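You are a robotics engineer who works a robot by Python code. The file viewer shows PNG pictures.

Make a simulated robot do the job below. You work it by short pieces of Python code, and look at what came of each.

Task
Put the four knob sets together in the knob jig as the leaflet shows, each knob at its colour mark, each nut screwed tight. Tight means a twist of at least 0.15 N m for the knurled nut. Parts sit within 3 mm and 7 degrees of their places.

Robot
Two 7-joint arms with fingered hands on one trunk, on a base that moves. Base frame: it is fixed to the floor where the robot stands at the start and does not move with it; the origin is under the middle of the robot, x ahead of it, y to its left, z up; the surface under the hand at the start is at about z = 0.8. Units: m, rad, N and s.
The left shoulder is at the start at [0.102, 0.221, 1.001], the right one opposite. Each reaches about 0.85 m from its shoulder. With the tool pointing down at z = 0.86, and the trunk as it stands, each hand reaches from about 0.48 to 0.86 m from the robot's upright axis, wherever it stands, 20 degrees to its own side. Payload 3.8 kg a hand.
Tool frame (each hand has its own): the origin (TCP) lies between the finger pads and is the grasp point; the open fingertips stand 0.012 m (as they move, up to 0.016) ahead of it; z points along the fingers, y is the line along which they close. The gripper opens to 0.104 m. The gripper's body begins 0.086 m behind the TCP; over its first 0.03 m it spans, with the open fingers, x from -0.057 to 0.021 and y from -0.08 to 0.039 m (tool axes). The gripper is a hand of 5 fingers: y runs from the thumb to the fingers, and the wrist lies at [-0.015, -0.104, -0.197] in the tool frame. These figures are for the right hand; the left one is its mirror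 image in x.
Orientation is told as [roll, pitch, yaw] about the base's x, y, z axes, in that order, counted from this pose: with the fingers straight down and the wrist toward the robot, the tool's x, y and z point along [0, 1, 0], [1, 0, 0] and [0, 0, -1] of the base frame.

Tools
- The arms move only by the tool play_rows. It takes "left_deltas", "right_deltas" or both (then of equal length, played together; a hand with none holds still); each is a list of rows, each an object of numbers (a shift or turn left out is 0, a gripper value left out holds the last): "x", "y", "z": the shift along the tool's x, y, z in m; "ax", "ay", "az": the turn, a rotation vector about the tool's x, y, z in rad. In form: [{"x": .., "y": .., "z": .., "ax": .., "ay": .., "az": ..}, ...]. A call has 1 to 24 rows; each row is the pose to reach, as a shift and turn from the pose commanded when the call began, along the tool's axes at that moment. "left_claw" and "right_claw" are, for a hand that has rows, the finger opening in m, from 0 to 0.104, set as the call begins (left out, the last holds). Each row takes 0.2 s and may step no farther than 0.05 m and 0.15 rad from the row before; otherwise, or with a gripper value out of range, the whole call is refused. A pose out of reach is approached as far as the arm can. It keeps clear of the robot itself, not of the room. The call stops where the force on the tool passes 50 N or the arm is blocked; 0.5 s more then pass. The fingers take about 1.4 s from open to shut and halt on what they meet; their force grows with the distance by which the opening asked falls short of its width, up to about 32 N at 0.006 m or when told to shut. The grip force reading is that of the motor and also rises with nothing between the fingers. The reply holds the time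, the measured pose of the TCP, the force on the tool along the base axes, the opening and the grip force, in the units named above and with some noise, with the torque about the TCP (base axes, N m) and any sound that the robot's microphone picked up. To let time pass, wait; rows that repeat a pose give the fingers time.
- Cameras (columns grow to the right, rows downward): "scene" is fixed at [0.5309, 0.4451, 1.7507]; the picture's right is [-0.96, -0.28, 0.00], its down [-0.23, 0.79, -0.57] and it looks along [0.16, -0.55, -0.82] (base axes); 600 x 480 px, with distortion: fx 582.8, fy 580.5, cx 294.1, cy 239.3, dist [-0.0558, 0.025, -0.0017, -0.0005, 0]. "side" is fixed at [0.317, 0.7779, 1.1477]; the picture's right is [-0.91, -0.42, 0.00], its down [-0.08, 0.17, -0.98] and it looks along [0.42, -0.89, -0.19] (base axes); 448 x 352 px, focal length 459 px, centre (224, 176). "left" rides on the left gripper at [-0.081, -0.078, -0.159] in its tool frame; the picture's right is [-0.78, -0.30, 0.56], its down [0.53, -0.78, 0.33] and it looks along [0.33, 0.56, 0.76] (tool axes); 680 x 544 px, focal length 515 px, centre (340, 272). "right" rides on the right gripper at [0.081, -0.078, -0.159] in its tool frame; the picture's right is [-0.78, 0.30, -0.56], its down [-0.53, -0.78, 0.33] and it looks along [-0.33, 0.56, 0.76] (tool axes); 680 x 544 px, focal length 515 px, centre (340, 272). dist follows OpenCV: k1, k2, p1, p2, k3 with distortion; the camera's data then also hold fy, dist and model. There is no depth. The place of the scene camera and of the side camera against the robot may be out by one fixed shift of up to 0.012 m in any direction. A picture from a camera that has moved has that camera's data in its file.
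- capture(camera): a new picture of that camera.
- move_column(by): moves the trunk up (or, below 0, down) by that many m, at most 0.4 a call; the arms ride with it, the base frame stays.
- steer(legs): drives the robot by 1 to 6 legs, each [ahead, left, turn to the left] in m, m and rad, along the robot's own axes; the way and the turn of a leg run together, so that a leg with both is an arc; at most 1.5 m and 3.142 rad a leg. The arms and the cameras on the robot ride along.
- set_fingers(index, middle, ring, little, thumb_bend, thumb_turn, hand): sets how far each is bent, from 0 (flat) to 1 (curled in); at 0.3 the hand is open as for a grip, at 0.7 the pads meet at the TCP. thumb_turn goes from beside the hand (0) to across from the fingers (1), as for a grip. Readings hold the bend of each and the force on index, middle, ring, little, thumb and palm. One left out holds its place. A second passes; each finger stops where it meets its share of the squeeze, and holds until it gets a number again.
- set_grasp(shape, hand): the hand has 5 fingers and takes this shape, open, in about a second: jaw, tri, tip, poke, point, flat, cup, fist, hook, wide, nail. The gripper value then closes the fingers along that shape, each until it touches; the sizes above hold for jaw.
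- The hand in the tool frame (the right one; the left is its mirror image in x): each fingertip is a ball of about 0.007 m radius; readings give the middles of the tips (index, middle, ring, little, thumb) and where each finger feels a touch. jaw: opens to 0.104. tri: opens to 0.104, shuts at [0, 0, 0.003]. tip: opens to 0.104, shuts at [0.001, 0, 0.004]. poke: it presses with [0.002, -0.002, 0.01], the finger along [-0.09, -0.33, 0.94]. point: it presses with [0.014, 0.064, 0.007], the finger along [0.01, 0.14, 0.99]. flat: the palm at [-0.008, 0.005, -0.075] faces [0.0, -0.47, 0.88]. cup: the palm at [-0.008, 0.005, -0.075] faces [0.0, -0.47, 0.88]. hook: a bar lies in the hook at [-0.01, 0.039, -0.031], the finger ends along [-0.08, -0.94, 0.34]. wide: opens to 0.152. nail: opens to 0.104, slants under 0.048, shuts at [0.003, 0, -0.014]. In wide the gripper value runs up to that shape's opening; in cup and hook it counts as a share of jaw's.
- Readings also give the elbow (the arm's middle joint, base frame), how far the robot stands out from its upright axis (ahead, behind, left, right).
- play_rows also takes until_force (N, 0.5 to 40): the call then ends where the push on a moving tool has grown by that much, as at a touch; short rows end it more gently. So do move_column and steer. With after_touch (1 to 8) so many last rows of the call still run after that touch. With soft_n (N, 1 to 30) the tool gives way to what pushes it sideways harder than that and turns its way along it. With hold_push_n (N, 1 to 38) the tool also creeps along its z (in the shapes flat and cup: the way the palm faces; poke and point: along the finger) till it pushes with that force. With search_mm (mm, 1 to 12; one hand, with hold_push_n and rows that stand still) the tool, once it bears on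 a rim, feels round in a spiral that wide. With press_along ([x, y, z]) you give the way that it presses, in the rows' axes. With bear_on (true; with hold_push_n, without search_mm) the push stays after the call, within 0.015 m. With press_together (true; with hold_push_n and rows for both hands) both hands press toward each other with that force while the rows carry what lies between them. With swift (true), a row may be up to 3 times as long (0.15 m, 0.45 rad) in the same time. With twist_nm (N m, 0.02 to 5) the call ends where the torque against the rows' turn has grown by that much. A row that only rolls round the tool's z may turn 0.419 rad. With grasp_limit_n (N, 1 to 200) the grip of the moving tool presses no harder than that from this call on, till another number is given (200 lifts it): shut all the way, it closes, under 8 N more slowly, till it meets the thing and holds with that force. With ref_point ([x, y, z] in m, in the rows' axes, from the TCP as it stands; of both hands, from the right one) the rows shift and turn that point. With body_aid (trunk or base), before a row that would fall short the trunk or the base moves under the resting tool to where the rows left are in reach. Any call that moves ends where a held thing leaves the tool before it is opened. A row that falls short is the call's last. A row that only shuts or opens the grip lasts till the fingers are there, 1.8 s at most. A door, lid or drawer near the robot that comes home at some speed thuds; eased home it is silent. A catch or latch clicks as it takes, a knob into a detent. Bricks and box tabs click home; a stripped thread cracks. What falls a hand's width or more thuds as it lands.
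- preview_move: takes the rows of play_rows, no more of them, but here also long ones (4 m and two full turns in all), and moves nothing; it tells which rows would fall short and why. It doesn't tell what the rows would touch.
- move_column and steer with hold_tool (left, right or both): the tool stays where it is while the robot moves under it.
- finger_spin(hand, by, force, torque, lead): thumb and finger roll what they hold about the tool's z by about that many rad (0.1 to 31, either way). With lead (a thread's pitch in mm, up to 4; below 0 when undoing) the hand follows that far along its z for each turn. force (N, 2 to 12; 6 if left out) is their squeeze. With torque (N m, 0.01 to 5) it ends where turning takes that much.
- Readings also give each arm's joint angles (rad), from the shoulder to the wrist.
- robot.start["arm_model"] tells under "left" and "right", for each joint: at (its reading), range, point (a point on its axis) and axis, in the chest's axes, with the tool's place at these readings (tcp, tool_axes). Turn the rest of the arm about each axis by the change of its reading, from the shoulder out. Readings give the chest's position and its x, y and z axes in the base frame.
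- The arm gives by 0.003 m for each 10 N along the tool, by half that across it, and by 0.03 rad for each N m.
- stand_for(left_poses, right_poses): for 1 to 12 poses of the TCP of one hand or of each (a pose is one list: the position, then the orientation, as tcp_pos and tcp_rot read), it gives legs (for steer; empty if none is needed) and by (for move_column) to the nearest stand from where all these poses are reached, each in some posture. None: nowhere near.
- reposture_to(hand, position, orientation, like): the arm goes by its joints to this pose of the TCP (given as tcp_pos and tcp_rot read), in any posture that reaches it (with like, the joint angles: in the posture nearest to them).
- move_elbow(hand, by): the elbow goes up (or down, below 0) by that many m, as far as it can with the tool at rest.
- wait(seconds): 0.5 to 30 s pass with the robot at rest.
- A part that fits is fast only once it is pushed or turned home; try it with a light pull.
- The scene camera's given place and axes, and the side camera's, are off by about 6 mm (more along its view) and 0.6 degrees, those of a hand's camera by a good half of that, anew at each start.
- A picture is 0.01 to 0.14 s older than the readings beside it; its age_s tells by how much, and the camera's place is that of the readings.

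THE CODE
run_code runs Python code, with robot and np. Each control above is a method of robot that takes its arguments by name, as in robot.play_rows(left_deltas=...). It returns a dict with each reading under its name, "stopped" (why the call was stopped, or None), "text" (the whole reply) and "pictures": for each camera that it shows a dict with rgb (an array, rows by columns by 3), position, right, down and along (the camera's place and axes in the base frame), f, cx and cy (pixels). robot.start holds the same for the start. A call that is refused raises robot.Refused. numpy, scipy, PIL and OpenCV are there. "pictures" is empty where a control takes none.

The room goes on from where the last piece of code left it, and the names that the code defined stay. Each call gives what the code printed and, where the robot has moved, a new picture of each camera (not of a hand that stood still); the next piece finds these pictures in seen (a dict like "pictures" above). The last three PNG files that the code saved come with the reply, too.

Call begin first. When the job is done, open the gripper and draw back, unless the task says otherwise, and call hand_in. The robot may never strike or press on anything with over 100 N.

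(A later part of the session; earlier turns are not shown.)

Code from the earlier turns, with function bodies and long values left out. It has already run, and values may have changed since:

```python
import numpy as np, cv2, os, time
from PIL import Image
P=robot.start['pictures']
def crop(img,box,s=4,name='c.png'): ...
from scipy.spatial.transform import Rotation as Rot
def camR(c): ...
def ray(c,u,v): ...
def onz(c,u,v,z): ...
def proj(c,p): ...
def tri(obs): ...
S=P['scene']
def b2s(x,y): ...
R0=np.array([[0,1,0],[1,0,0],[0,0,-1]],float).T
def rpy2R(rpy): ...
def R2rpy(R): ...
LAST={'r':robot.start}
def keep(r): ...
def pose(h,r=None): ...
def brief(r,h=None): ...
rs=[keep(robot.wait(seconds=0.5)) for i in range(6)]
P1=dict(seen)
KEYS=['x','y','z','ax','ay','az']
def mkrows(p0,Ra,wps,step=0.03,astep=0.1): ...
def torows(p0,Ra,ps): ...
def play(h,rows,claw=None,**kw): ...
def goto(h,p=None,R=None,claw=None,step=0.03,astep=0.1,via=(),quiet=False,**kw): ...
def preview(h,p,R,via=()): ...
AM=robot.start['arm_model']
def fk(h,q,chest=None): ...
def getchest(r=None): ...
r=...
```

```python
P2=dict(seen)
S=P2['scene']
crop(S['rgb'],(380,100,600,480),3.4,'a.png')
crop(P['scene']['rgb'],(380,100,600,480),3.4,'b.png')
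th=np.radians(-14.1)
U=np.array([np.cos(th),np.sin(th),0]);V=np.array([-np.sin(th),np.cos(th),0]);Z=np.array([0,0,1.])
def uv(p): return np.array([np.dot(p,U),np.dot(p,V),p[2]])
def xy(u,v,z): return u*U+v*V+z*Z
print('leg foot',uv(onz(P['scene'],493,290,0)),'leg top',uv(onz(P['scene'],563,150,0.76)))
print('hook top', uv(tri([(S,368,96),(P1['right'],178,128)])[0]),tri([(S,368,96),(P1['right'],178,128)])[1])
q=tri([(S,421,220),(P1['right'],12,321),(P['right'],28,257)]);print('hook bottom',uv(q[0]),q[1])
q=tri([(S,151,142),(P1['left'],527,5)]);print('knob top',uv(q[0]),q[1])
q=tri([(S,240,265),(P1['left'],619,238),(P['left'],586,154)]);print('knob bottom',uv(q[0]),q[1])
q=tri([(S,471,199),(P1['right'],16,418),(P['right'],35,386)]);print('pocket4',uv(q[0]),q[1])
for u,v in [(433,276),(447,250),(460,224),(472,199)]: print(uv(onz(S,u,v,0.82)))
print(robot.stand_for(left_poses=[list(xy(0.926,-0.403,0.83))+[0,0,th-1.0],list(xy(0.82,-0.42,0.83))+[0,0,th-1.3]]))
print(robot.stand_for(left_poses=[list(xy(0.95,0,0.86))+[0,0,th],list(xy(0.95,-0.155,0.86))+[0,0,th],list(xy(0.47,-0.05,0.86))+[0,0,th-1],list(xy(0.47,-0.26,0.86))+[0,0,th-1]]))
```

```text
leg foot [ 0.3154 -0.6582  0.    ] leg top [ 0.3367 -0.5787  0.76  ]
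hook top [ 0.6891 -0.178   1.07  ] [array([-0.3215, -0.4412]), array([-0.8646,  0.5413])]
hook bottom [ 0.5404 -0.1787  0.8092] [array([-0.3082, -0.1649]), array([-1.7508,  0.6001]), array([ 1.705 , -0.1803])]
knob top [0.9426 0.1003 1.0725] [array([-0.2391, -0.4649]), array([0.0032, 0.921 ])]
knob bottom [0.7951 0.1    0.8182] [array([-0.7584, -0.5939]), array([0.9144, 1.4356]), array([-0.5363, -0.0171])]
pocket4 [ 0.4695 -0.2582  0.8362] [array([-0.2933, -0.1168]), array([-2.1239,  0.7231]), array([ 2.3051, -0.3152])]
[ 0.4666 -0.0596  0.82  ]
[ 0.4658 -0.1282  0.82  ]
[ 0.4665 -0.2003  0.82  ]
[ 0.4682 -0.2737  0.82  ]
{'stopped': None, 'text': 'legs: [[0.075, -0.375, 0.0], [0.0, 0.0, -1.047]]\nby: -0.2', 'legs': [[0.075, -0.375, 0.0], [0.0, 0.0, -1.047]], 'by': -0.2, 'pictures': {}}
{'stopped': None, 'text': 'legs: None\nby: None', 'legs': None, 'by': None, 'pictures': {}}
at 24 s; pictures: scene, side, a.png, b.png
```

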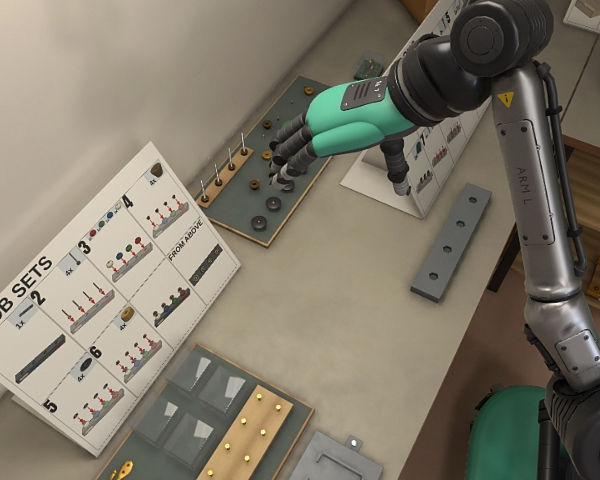

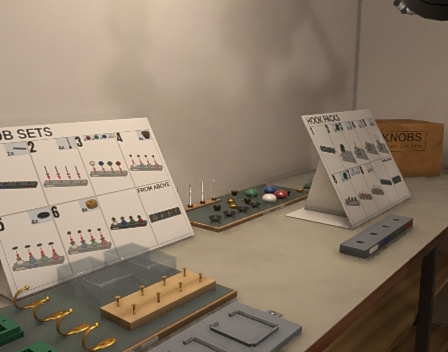

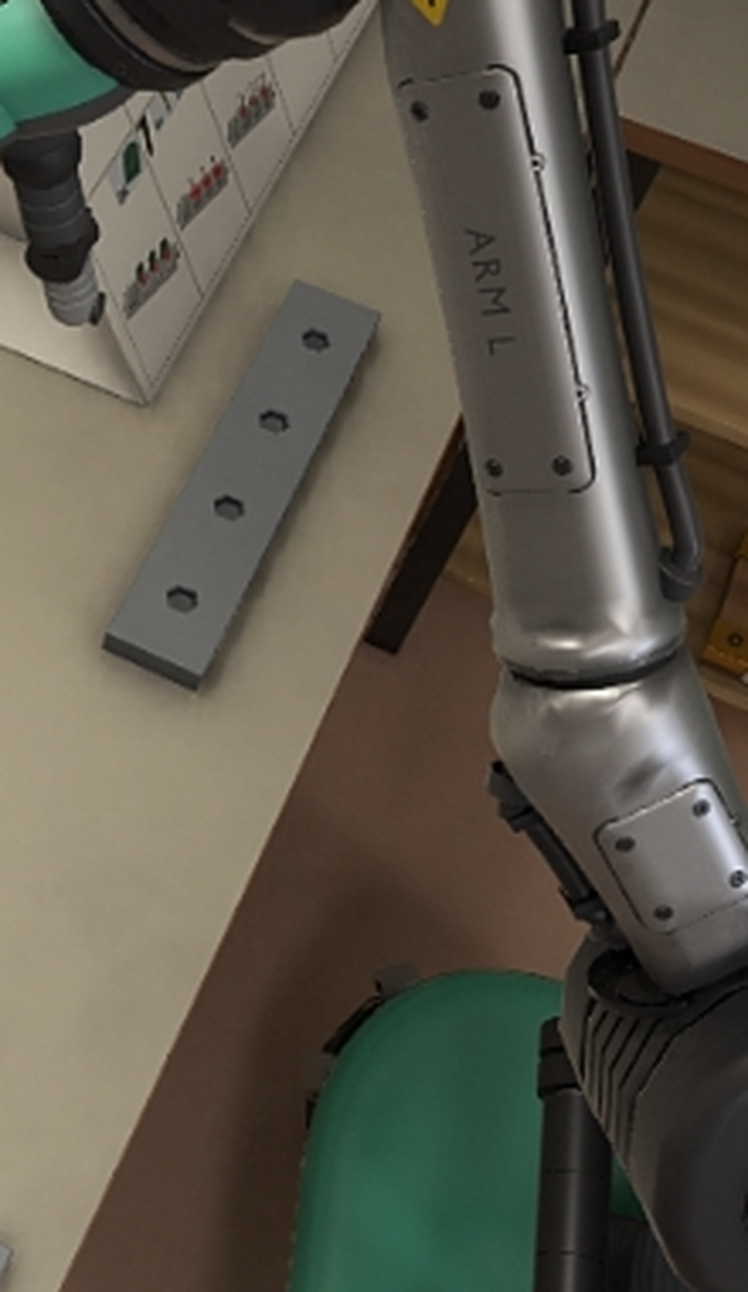

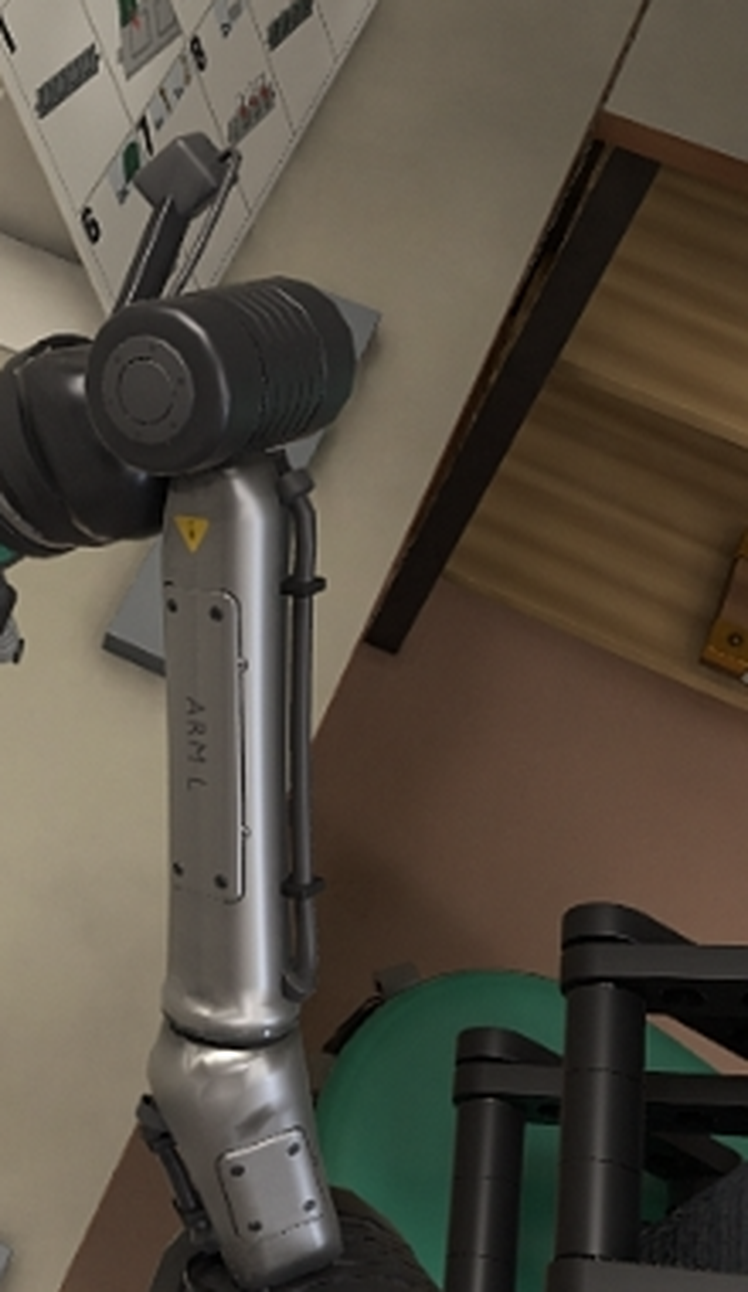

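```python
r=keep(robot.set_grasp(shape='tip',hand='left'))
r=play('left',[{}],claw=0.03)
print(preview('left',[0.36,0.40,1.15],rpy2R([0,0,-1.9]),via=[([0.55,0.25,1.2],rpy2R([0,0,-0.6]))]))
print(preview('left',[0.40,0.40,1.15],rpy2R([0,0,-2.4]),via=[([0.55,0.25,1.2],rpy2R([0,0,-0.6]))]))
```

```text
every row is in reach
left fingertips at the last pose, as now bent (base frame): [[0.351, 0.382, 1.147], [0.368, 0.4, 1.198], [0.384, 0.397, 1.206], [0.395, 0.395, 1.212], [0.364, 0.418, 1.148]]
every row is in reach
left fingertips at the last pose, as now bent (base frame): [[0.384, 0.387, 1.147], [0.407, 0.395, 1.198], [0.42, 0.385, 1.206], [0.429, 0.378, 1.212], [0.412, 0.413, 1.148]]
at 27 s; pictures: scene, left, side
```

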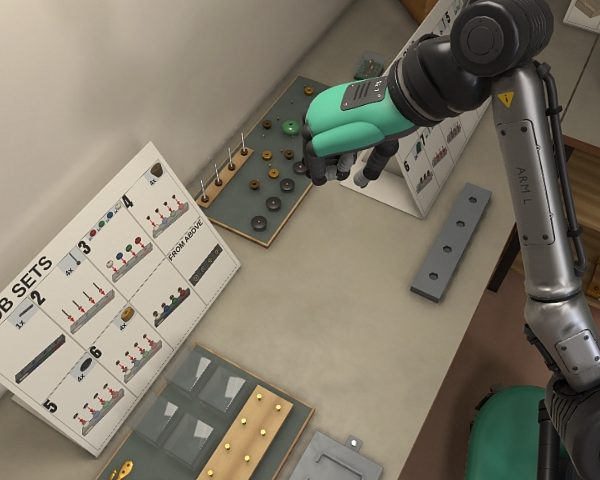

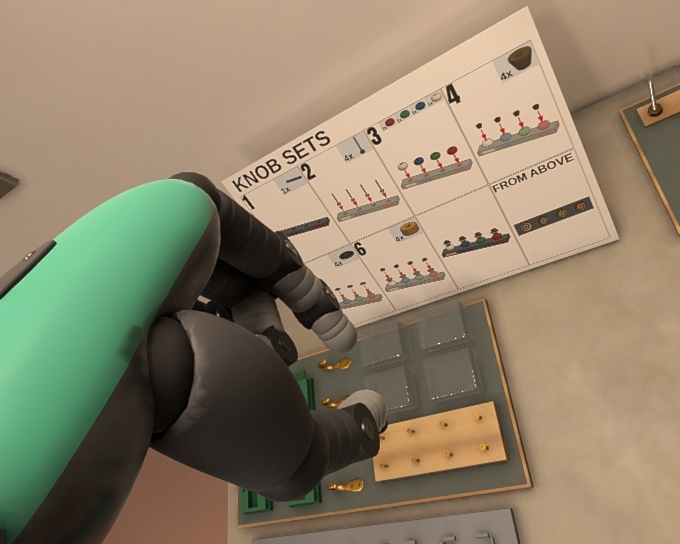

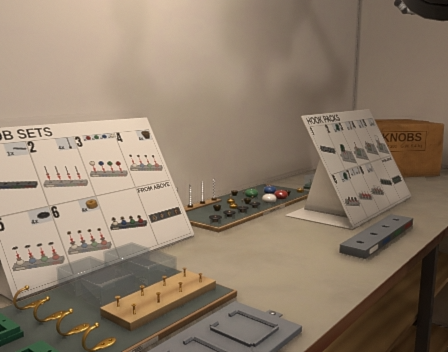

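```python
def cap(cam):
    return robot.capture(camera=cam)['pictures'][cam]
def save(c,name,s=1):
    im=Image.fromarray(np.asarray(c['rgb']).astype(np.uint8))
    if s!=1: im=im.resize((int(im.width*s),int(im.height*s)),Image.LANCZOS)
    im.save(name)
r=goto('left',[0.36,0.40,1.15],rpy2R([0,0,-1.9]),via=[([0.55,0.25,1.2],rpy2R([0,0,-0.6]))])
A1=cap('left');save(A1,'a.png')
r=goto('left',[0.40,0.40,1.15],rpy2R([0,0,-2.4]))
print(r['text'])
```

```text
left t 33.5 p [0.3579, 0.3973, 1.1509] rot [0.002, -0.004, -1.901] F [-0.5, 0.1, -0.1] M [0.0, -0.03, -0.05] w 0.0291 gf 0.1 stop None
left t 35.4 p [0.3991, 0.4002, 1.1485] rot [0.001, -0.006, -2.397] F [-0.5, -0.7, -0.1] M [0.0, 0.0, 0.0] w 0.0291 gf 0.1 stop None
time_s: 35.4
left_tcp_pos: [0.3991, 0.4002, 1.1485]
left_tcp_rot: [0.001, -0.006, -2.397]
left_force: [-0.5, -0.7, -0.1]
left_moment: [0.0, 0.0, 0.0]
left_width: 0.0291
left_finger_force: 0.1
left_shape: tip
left_bend: [0.58, 0.93, 0.95, 0.96, 0.59, 1.0]
left_finger forces: [0.0, 0.0, 0.0, 0.1, 0.0, 0.0]
left_fingertips: [[-0.0015, 0.0215, 0.0041], [0.0085, -0.0038, -0.0463], [0.0244, -0.0072, -0.055], [0.0359, -0.0085, -0.0614], [-0.0008, -0.0228, 0.003]]
left_joint angles: [2.423, 1.059, -2.353, 1.293, 2.452, -2.018, -2.173]
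left_elbow: [0.1587, 0.4671, 1.3192]
right_tcp_pos: [0.3955, -0.4481, 1.2964]
right_tcp_rot: [0.001, -0.003, -0.001]
right_force: [0.2, -0.2, 0.3]
right_moment: [0.02, -0.03, -0.04]
right_width: 0.0001
right_finger_force: 32.3
right_shape: nail
right_bend: [0.77, 1.0, 1.0, 1.0, 0.52, 1.0]
right_finger forces: [0.1, 0.0, 0.0, 0.0, 0.0, 0.0]
right_fingertips: [[0.004, 0.0029, -0.014], [-0.0089, -0.002, -0.0578], [-0.0247, -0.0049, -0.0652], [-0.0366, -0.0054, -0.069], [0.0011, -0.0059, -0.0159]]
right_joint angles: [0.482, 1.792, 0.243, 1.735, 1.784, -1.538, 0.213]
right_elbow: [0.0291, -0.5048, 1.3029]
left joints allow a turn about the tool's z of: [0.175, -4.538]
trunk travel left (down, up): [-0.3, 0.156]
robot x, y, heading: [0.0023, 0.0011, -0.004]
stands out: [0.54, 0.318, 0.529, 0.569]
chest position: [-0.01, -0.0013, 1.2267]
chest axes: [[0.9977, 0.0003, -0.0678], [-0.0003, 1.0, 0.0001], [0.0678, -0.0001, 0.9977]]
at 35 s; pictures: scene, left, side, a.png
```

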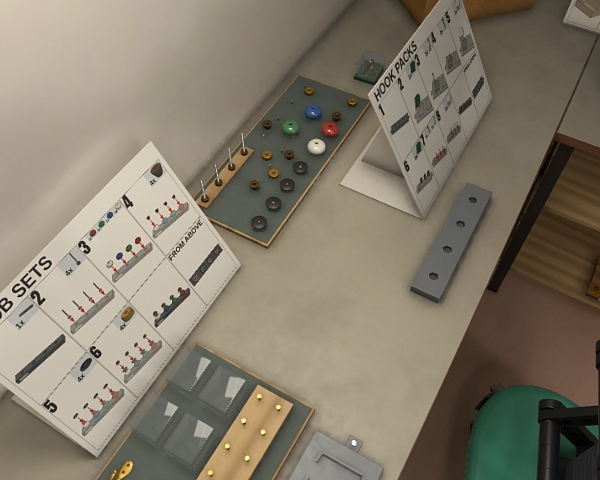

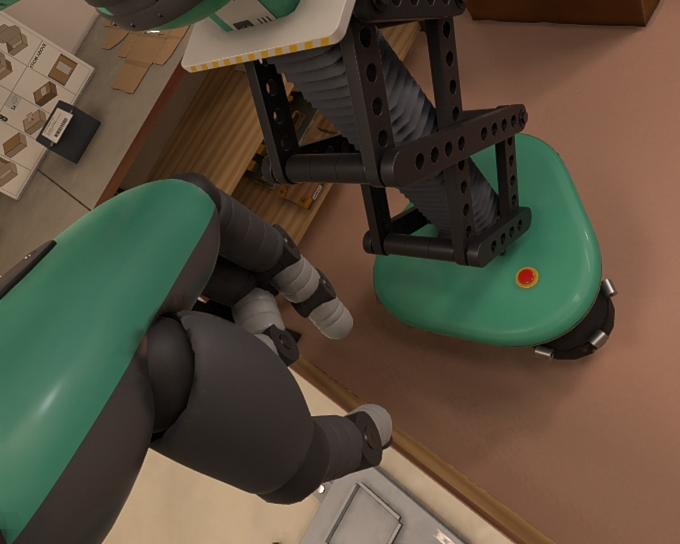

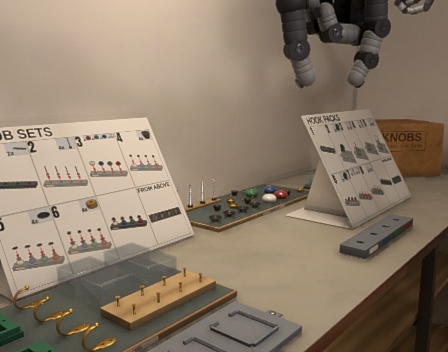

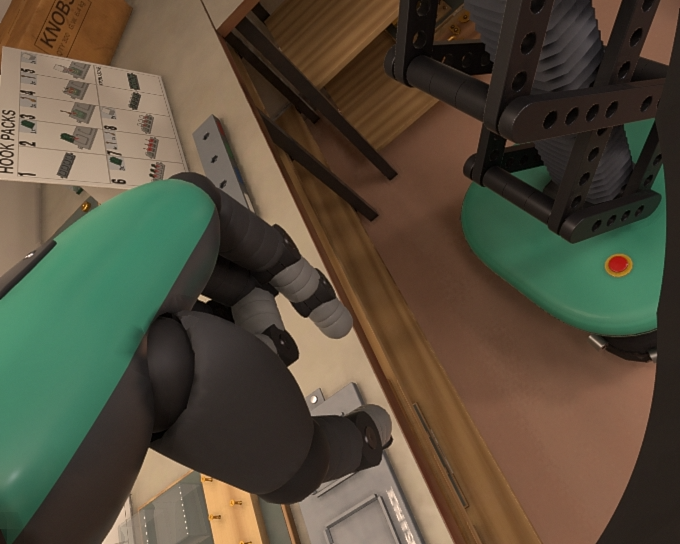

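```python
A2=seen['left'];S3=seen['scene']
play('right',[{}],claw=0.03)
def T(*o):
    p,e=tri(o);print(p,uv(p),np.round(np.array(e).ravel(),1));return p
print('upper knee L');T((A1,515,120),(A2,398,166))
print('upper knee R');T((A1,398,65),(A2,276,166))
print('lower knee L');T((A1,567,228),(A2,478,252))
print('lower knee R');T((A1,474,167),(A2,372,240))
print('estop');T((A1,618,265),(A2,527,277))
print('plate corners');
print('leg feet',uv(onz(A1,375,218,0)),uv(onz(A1,393,178,0)))
print('apron', [uv(onz(A1,u,v,z)) for u,v,z in [(372,360,0.8),(305,215,0.8),(450,544,0.8)]])
for z in (0.75,0.7,0.65,0.6):print(z,uv(onz(A1,490,490,z)),uv(onz(A1,370,245,z)),uv(onz(A2,556,544,z)))
for z in (0.1,0.2,0.3):print(z,[onz(A2,u,v,z) for u,v in [(374,290),(400,318),(540,345),(602,280)]])
for z in (0.9,1.0,1.05):print(z,[onz(A2,u,v,z) for u,v in [(183,68),(342,38)]])
save(A1,'a.png',2)
```

```text
upper knee L
[0.1276 0.1355 0.8071] [0.0907 0.1625 0.8071] [ 2.4  1.6 -2.4 -0.5]
upper knee R
[ 0.137  -0.07    0.8218] [ 0.1499 -0.0345  0.8218] [-0.1 -0.1  0.2  0. ]
lower knee L
[0.1409 0.1476 0.5393] [0.1006 0.1775 0.5393] [ 2.2  1.4 -2.3 -0.4]
lower knee R
[ 0.129  -0.0926  0.5038] [ 0.1477 -0.0584  0.5038] [-0.4 -0.2  0.4  0. ]
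estop
[0.0879 0.1415 0.2577] [0.0508 0.1587 0.2577] [-0.3 -0.1  0.3 -0. ]
plate corners
leg feet [ 0.4735 -0.5341  0.    ] [ 0.3504 -0.6202  0.    ]
apron [array([0.3808, 0.2977, 0.8   ]), array([0.3784, 0.0467, 0.8   ]), array([0.3892, 0.4998, 0.8   ])]
0.75 [0.3449 0.4689 0.75  ] [0.3292 0.1248 0.75  ] [0.3741 0.5112 0.75  ]
0.7 [0.36   0.4608 0.7   ] [0.3429 0.086  0.7   ] [0.3838 0.5034 0.7   ]
0.65 [0.375  0.4527 0.65  ] [0.3565 0.0471 0.65  ] [0.3936 0.4956 0.65  ]
0.6 [0.3901 0.4446 0.6   ] [0.3702 0.0082 0.6   ] [0.4033 0.4877 0.6   ]
0.1 [array([ 0.1426, -0.3367,  0.1   ]), array([ 0.2065, -0.2252,  0.1   ]), array([0.1975, 0.1526, 0.1   ]), array([0.0237, 0.249 , 0.1   ])]
0.2 [array([ 0.1642, -0.2661,  0.2   ]), array([ 0.2228, -0.1639,  0.2   ]), array([0.2145, 0.1827, 0.2   ]), array([0.0552, 0.2711, 0.2   ])]
0.3 [array([ 0.1858, -0.1955,  0.3   ]), array([ 0.2391, -0.1025,  0.3   ]), array([0.2316, 0.2128, 0.3   ]), array([0.0866, 0.2932, 0.3   ])]
0.9 [array([-0.0103, -0.3012,  0.9   ]), array([-0.0067,  0.0587,  0.9   ])]
1.0 [array([ 0.0913, -0.1007,  1.    ]), array([0.0939, 0.1709, 1.    ])]
1.05 [array([ 0.142 , -0.0004,  1.05  ]), array([0.1443, 0.227 , 1.05  ])]
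at 39 s; pictures: scene, right, side, a.png
```

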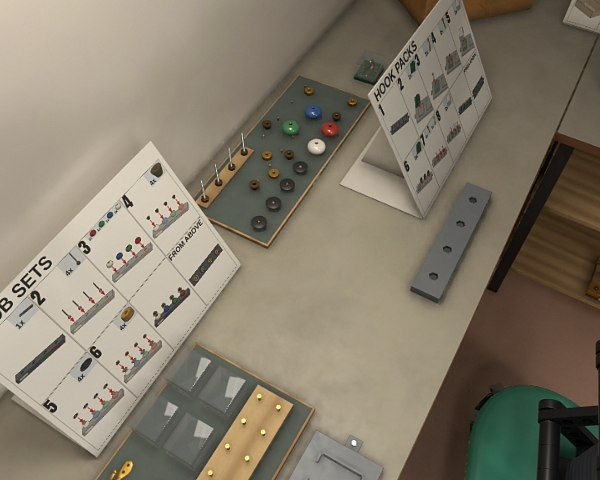

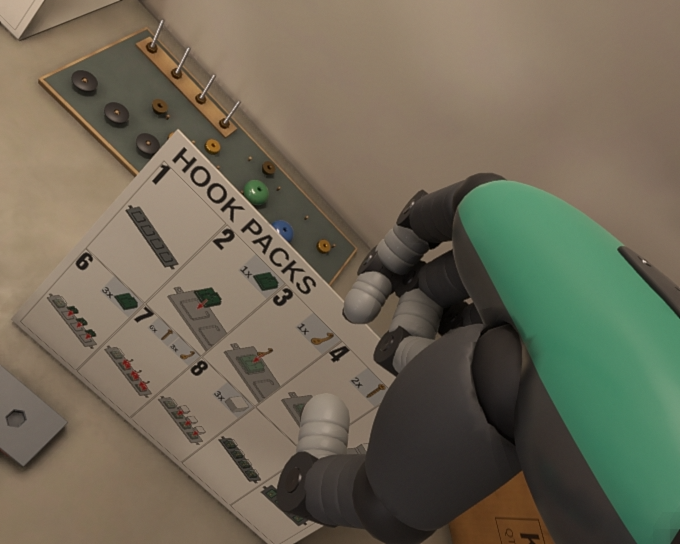

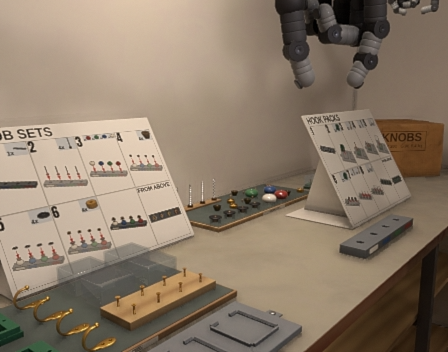

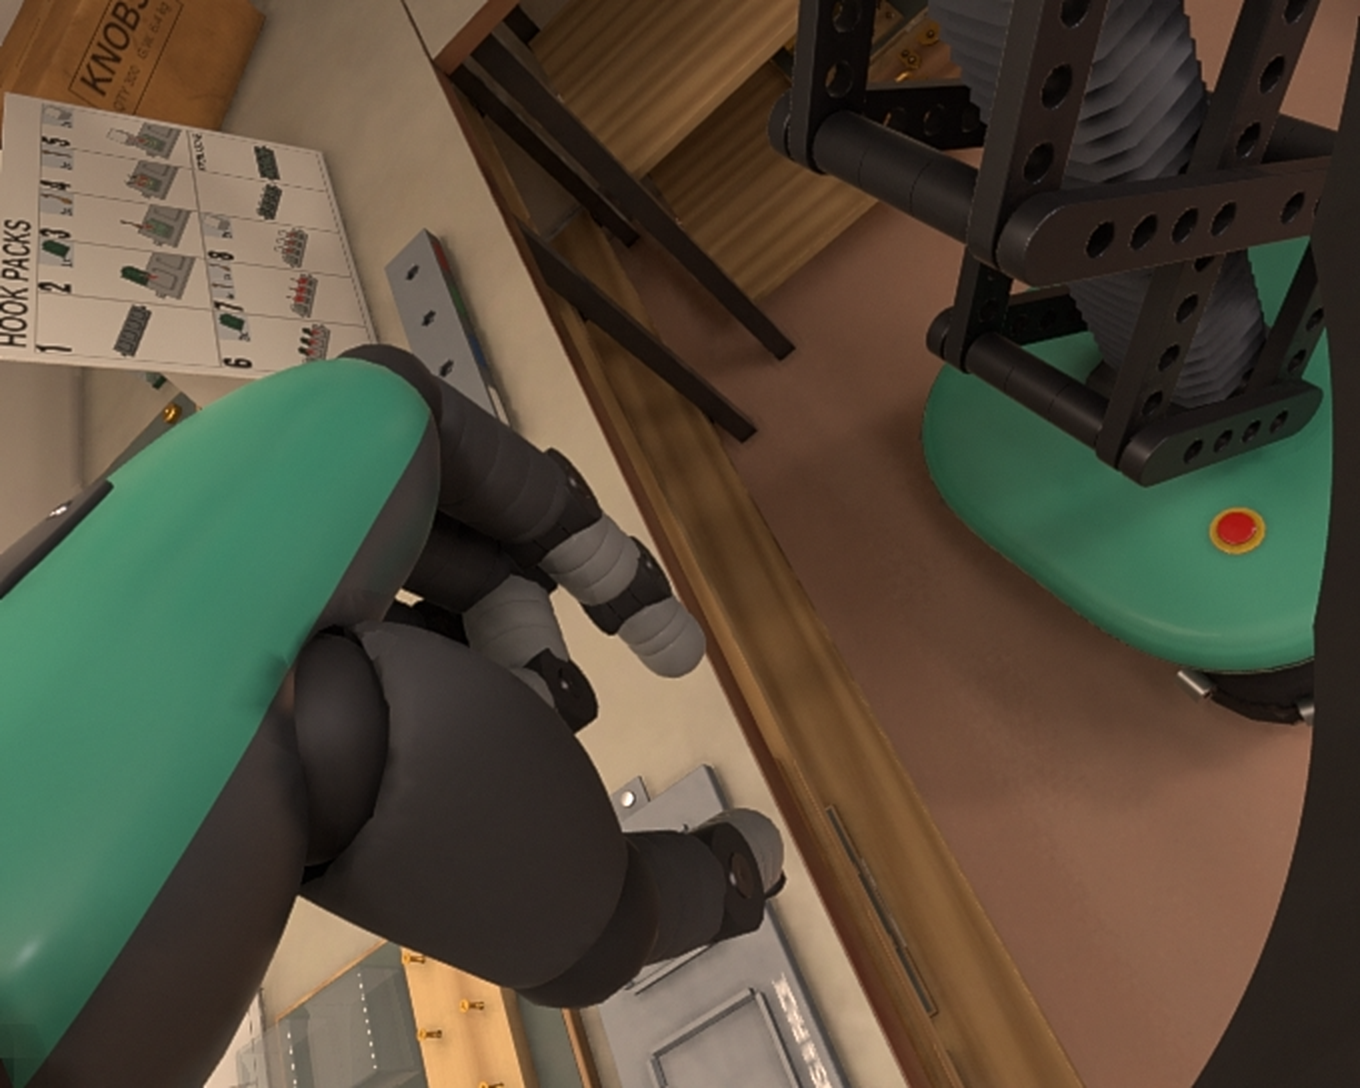

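```python
tg=[0.22,0.50,0.98];Rt=rpy2R([0,0,-1.0])
print(preview('left',tg,Rt,via=[([0.33,0.48,1.08],rpy2R([0,0,-1.5]))]))
r=goto('left',tg,Rt,via=[([0.33,0.48,1.08],rpy2R([0,0,-1.5]))])
A3=cap('left');save(A3,'a.png',1.5)
r=goto('left',tg,rpy2R([0,0,-1.6]))
print(r['left_elbow'],r['left_joint angles'])
```

```text
every row is in reach
left fingertips at the last pose, as now bent (base frame): [[0.232, 0.482, 0.977], [0.226, 0.509, 1.028], [0.238, 0.52, 1.036], [0.247, 0.527, 1.043], [0.208, 0.52, 0.978]]
left t 42.0 p [0.2205, 0.4998, 0.9826] rot [0.003, -0.001, -0.999] F [0.1, -0.9, -0.4] M [0.0, 0.02, -0.04] w 0.0291 gf 0.0 stop None
left t 43.8 p [0.2202, 0.5006, 0.9784] rot [0.0, -0.003, -1.6] F [0.1, 0.1, 0.0] M [-0.01, 0.0, 0.01] w 0.0291 gf 0.2 stop None
[-0.0695, 0.4891, 1.1725] [2.073, 2.063, -1.972, 1.759, 2.002, -1.773, -1.791]
at 44 s; pictures: scene, left, side, a.png
```

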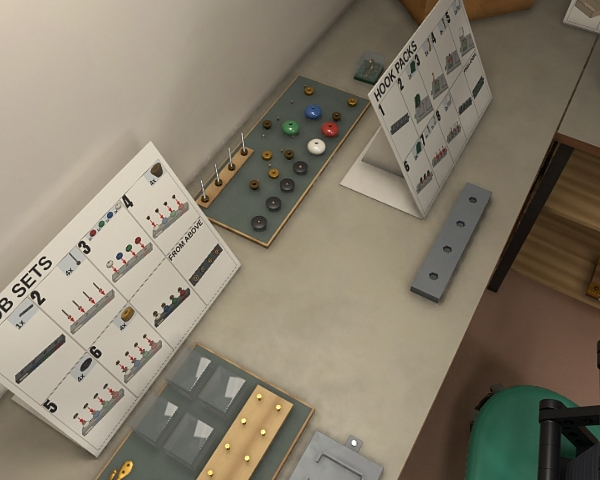

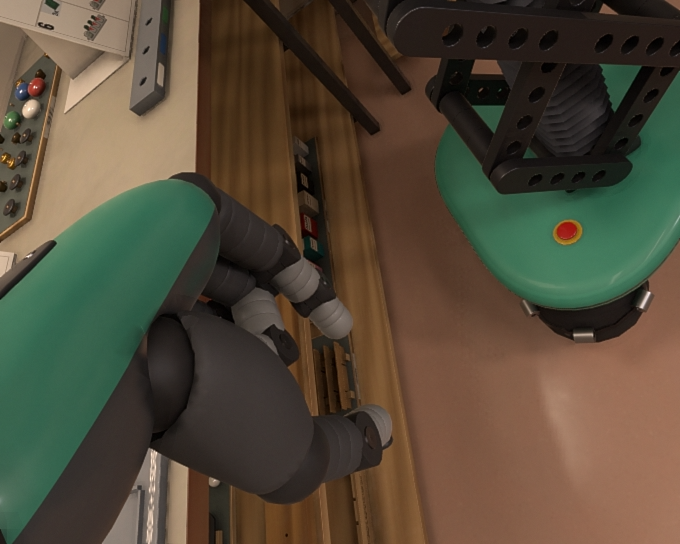

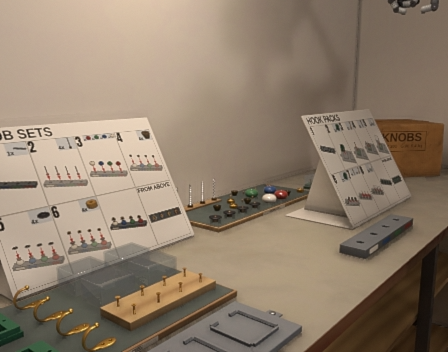

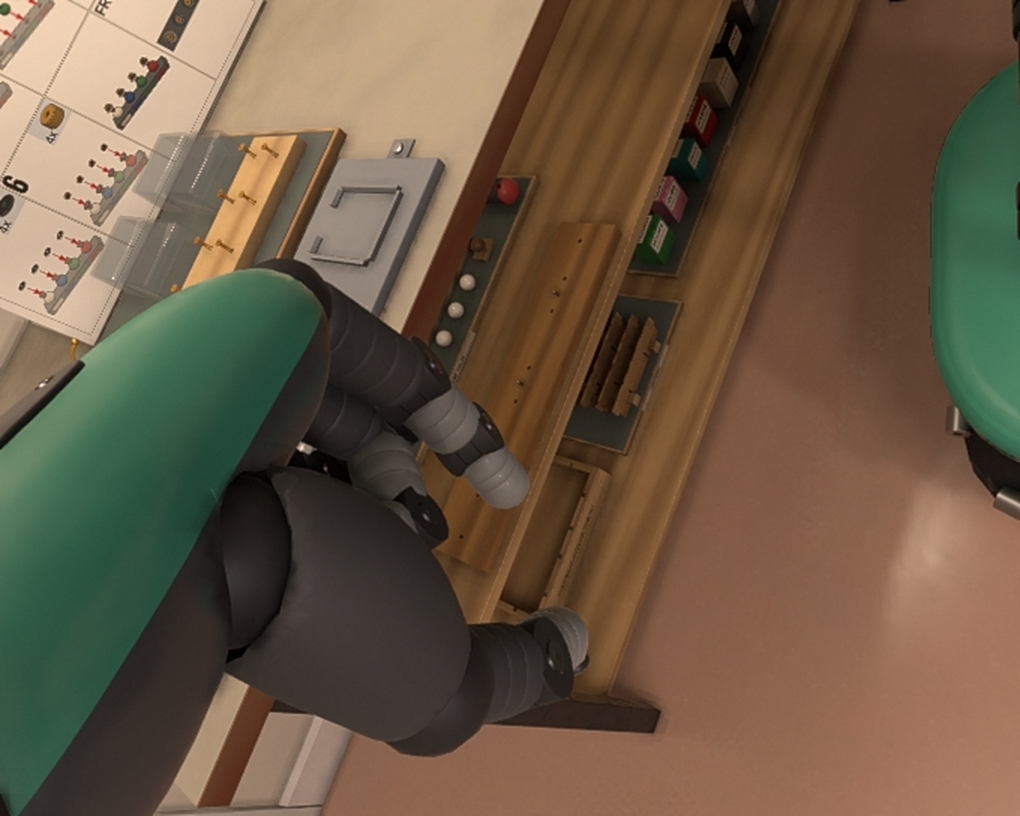

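```python
A4=seen['left']
def plane(c,a,b):
    o,d1=ray(c,*a);_,d2=ray(c,*b);n=np.cross(d1,d2);n/=np.linalg.norm(n);return n,n@o
for z in (0.05,0.1,0.15,0.2,0.3,0.4,0.5):
    print(z,'low',[round(uv(onz(c,u,v,z))[0],3) for c,u,v in [(A4,360,150),(A4,425,544),(A3,830/1.5,60/1.5),(A3,610/1.5,690/1.5),(A1,490,490),(A1,375,250)]],
      'mid',[round(uv(onz(c,u,v,z))[0],3) for c,u,v in [(A4,289,100),(A4,316,400),(A3,728/1.5,10/1.5),(A3,495/1.5,610/1.5),(A1,490,490),(A1,375,250)]])
print('left leg foot',uv(onz(A3,657/1.5,722/1.5,0)),'right',uv(onz(A4,376,130,0)))
for z in (0.8,0.82):
  print(z,[uv(onz(c,u,v,z))[:2] for c,u,v in [(A4,199,10),(A4,189,530),(A3,540/1.5,5/1.5),(A3,200/1.5,803/1.5),(A1,216,33),(A1,450,544),(S3,400,478),(S3,557,131)]])
print([onz(A4,u,v,0.05)[:2] for u,v in [(583,342),(652,297),(525,310)]])
```

```text
0.05 low [np.float64(0.507), np.float64(0.524), np.float64(0.52), np.float64(0.513), np.float64(0.556), np.float64(0.514)] mid [np.float64(0.746), np.float64(0.759), np.float64(0.751), np.float64(0.76), np.float64(0.556), np.float64(0.514)]
0.1 low [np.float64(0.484), np.float64(0.5), np.float64(0.495), np.float64(0.489), np.float64(0.541), np.float64(0.501)] mid [np.float64(0.711), np.float64(0.724), np.float64(0.716), np.float64(0.724), np.float64(0.541), np.float64(0.501)]
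0.15 low [np.float64(0.46), np.float64(0.475), np.float64(0.47), np.float64(0.464), np.float64(0.526), np.float64(0.487)] mid [np.float64(0.677), np.float64(0.689), np.float64(0.68), np.float64(0.689), np.float64(0.526), np.float64(0.487)]
0.2 low [np.float64(0.437), np.float64(0.451), np.float64(0.445), np.float64(0.44), np.float64(0.511), np.float64(0.474)] mid [np.float64(0.642), np.float64(0.654), np.float64(0.645), np.float64(0.653), np.float64(0.511), np.float64(0.474)]
0.3 low [np.float64(0.39), np.float64(0.403), np.float64(0.396), np.float64(0.391), np.float64(0.48), np.float64(0.447)] mid [np.float64(0.573), np.float64(0.584), np.float64(0.574), np.float64(0.581), np.float64(0.48), np.float64(0.447)]
0.4 low [np.float64(0.343), np.float64(0.354), np.float64(0.346), np.float64(0.342), np.float64(0.45), np.float64(0.42)] mid [np.float64(0.505), np.float64(0.514), np.float64(0.503), np.float64(0.51), np.float64(0.45), np.float64(0.42)]
0.5 low [np.float64(0.296), np.float64(0.306), np.float64(0.297), np.float64(0.293), np.float64(0.42), np.float64(0.393)] mid [np.float64(0.436), np.float64(0.443), np.float64(0.433), np.float64(0.438), np.float64(0.42), np.float64(0.393)]
left leg foot [0.45   0.7289 0.    ] right [ 0.4642 -0.5351  0.    ]
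0.8 [array([ 0.3744, -0.1323]), array([0.3783, 0.569 ]), array([0.3773, 0.1813]), array([0.3823, 0.7664]), array([ 0.3828, -0.5343]), array([0.3892, 0.4998]), array([0.3683, 0.2979]), array([ 0.368 , -0.5862])]
0.82 [array([ 0.352 , -0.0887]), array([0.3557, 0.5709]), array([0.3539, 0.202 ]), array([0.3587, 0.7527]), array([ 0.3747, -0.4913]), array([0.3809, 0.5021]), array([0.3691, 0.3034]), array([ 0.3688, -0.5621])]
[array([0.1752, 0.2631]), array([0.0261, 0.253 ]), array([0.235 , 0.1444])]
at 44 s; pictures: none, as the robot has not moved
```

```python
r=goto('left',[0.42,0.35,1.15],rpy2R([0,0,-0.6]),via=[([0.26,0.48,1.1],rpy2R([0,0,-1.2]))])
print(preview('right',[0.2,-0.55,1.3],rpy2R([0,0,-1.2])))
print(preview('right',[-0.1,-0.6,1.3],rpy2R([0,0,-2.0]),via=[([0.2,-0.55,1.3],rpy2R([0,0,-1.2]))]))
r=goto('right',[0.2,-0.55,1.3],rpy2R([0,0,-1.2]))
B1=cap('right');save(B1,'a.png')
```

```text
left t 47.0 p [0.4189, 0.3503, 1.148] rot [-0.004, 0.002, -0.597] F [0.0, -0.3, 0.0] M [-0.01, -0.01, 0.0] w 0.0291 gf 0.2 stop None
every row is in reach
right fingertips at the last pose, as now bent (base frame): [[0.21, -0.572, 1.313], [0.192, -0.551, 1.347], [0.175, -0.554, 1.356], [0.164, -0.557, 1.362], [0.194, -0.53, 1.315]]
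right hand would fall short: row 2 (row 2: joint 2, 6 at its end (1 is at the shoulder); short by 0.14 m and 0.367 rad; another posture of the arm reaches the last pose; with body_aid the robot looks for a place from which the rows are in reach)
right fingertips at the last pose, as now bent (base frame): [[-0.107, -0.623, 1.314], [-0.105, -0.595, 1.348], [-0.119, -0.585, 1.357], [-0.128, -0.579, 1.363], [-0.088, -0.582, 1.316]]
right t 50.1 p [0.2001, -0.5503, 1.299] rot [-0.003, 0.003, -1.202] F [-0.1, 0.3, -0.4] M [0.0, 0.03, 0.04] w 0.0291 gf 0.1 stop None
at 50 s; pictures: scene, right, left, side, a.png
```

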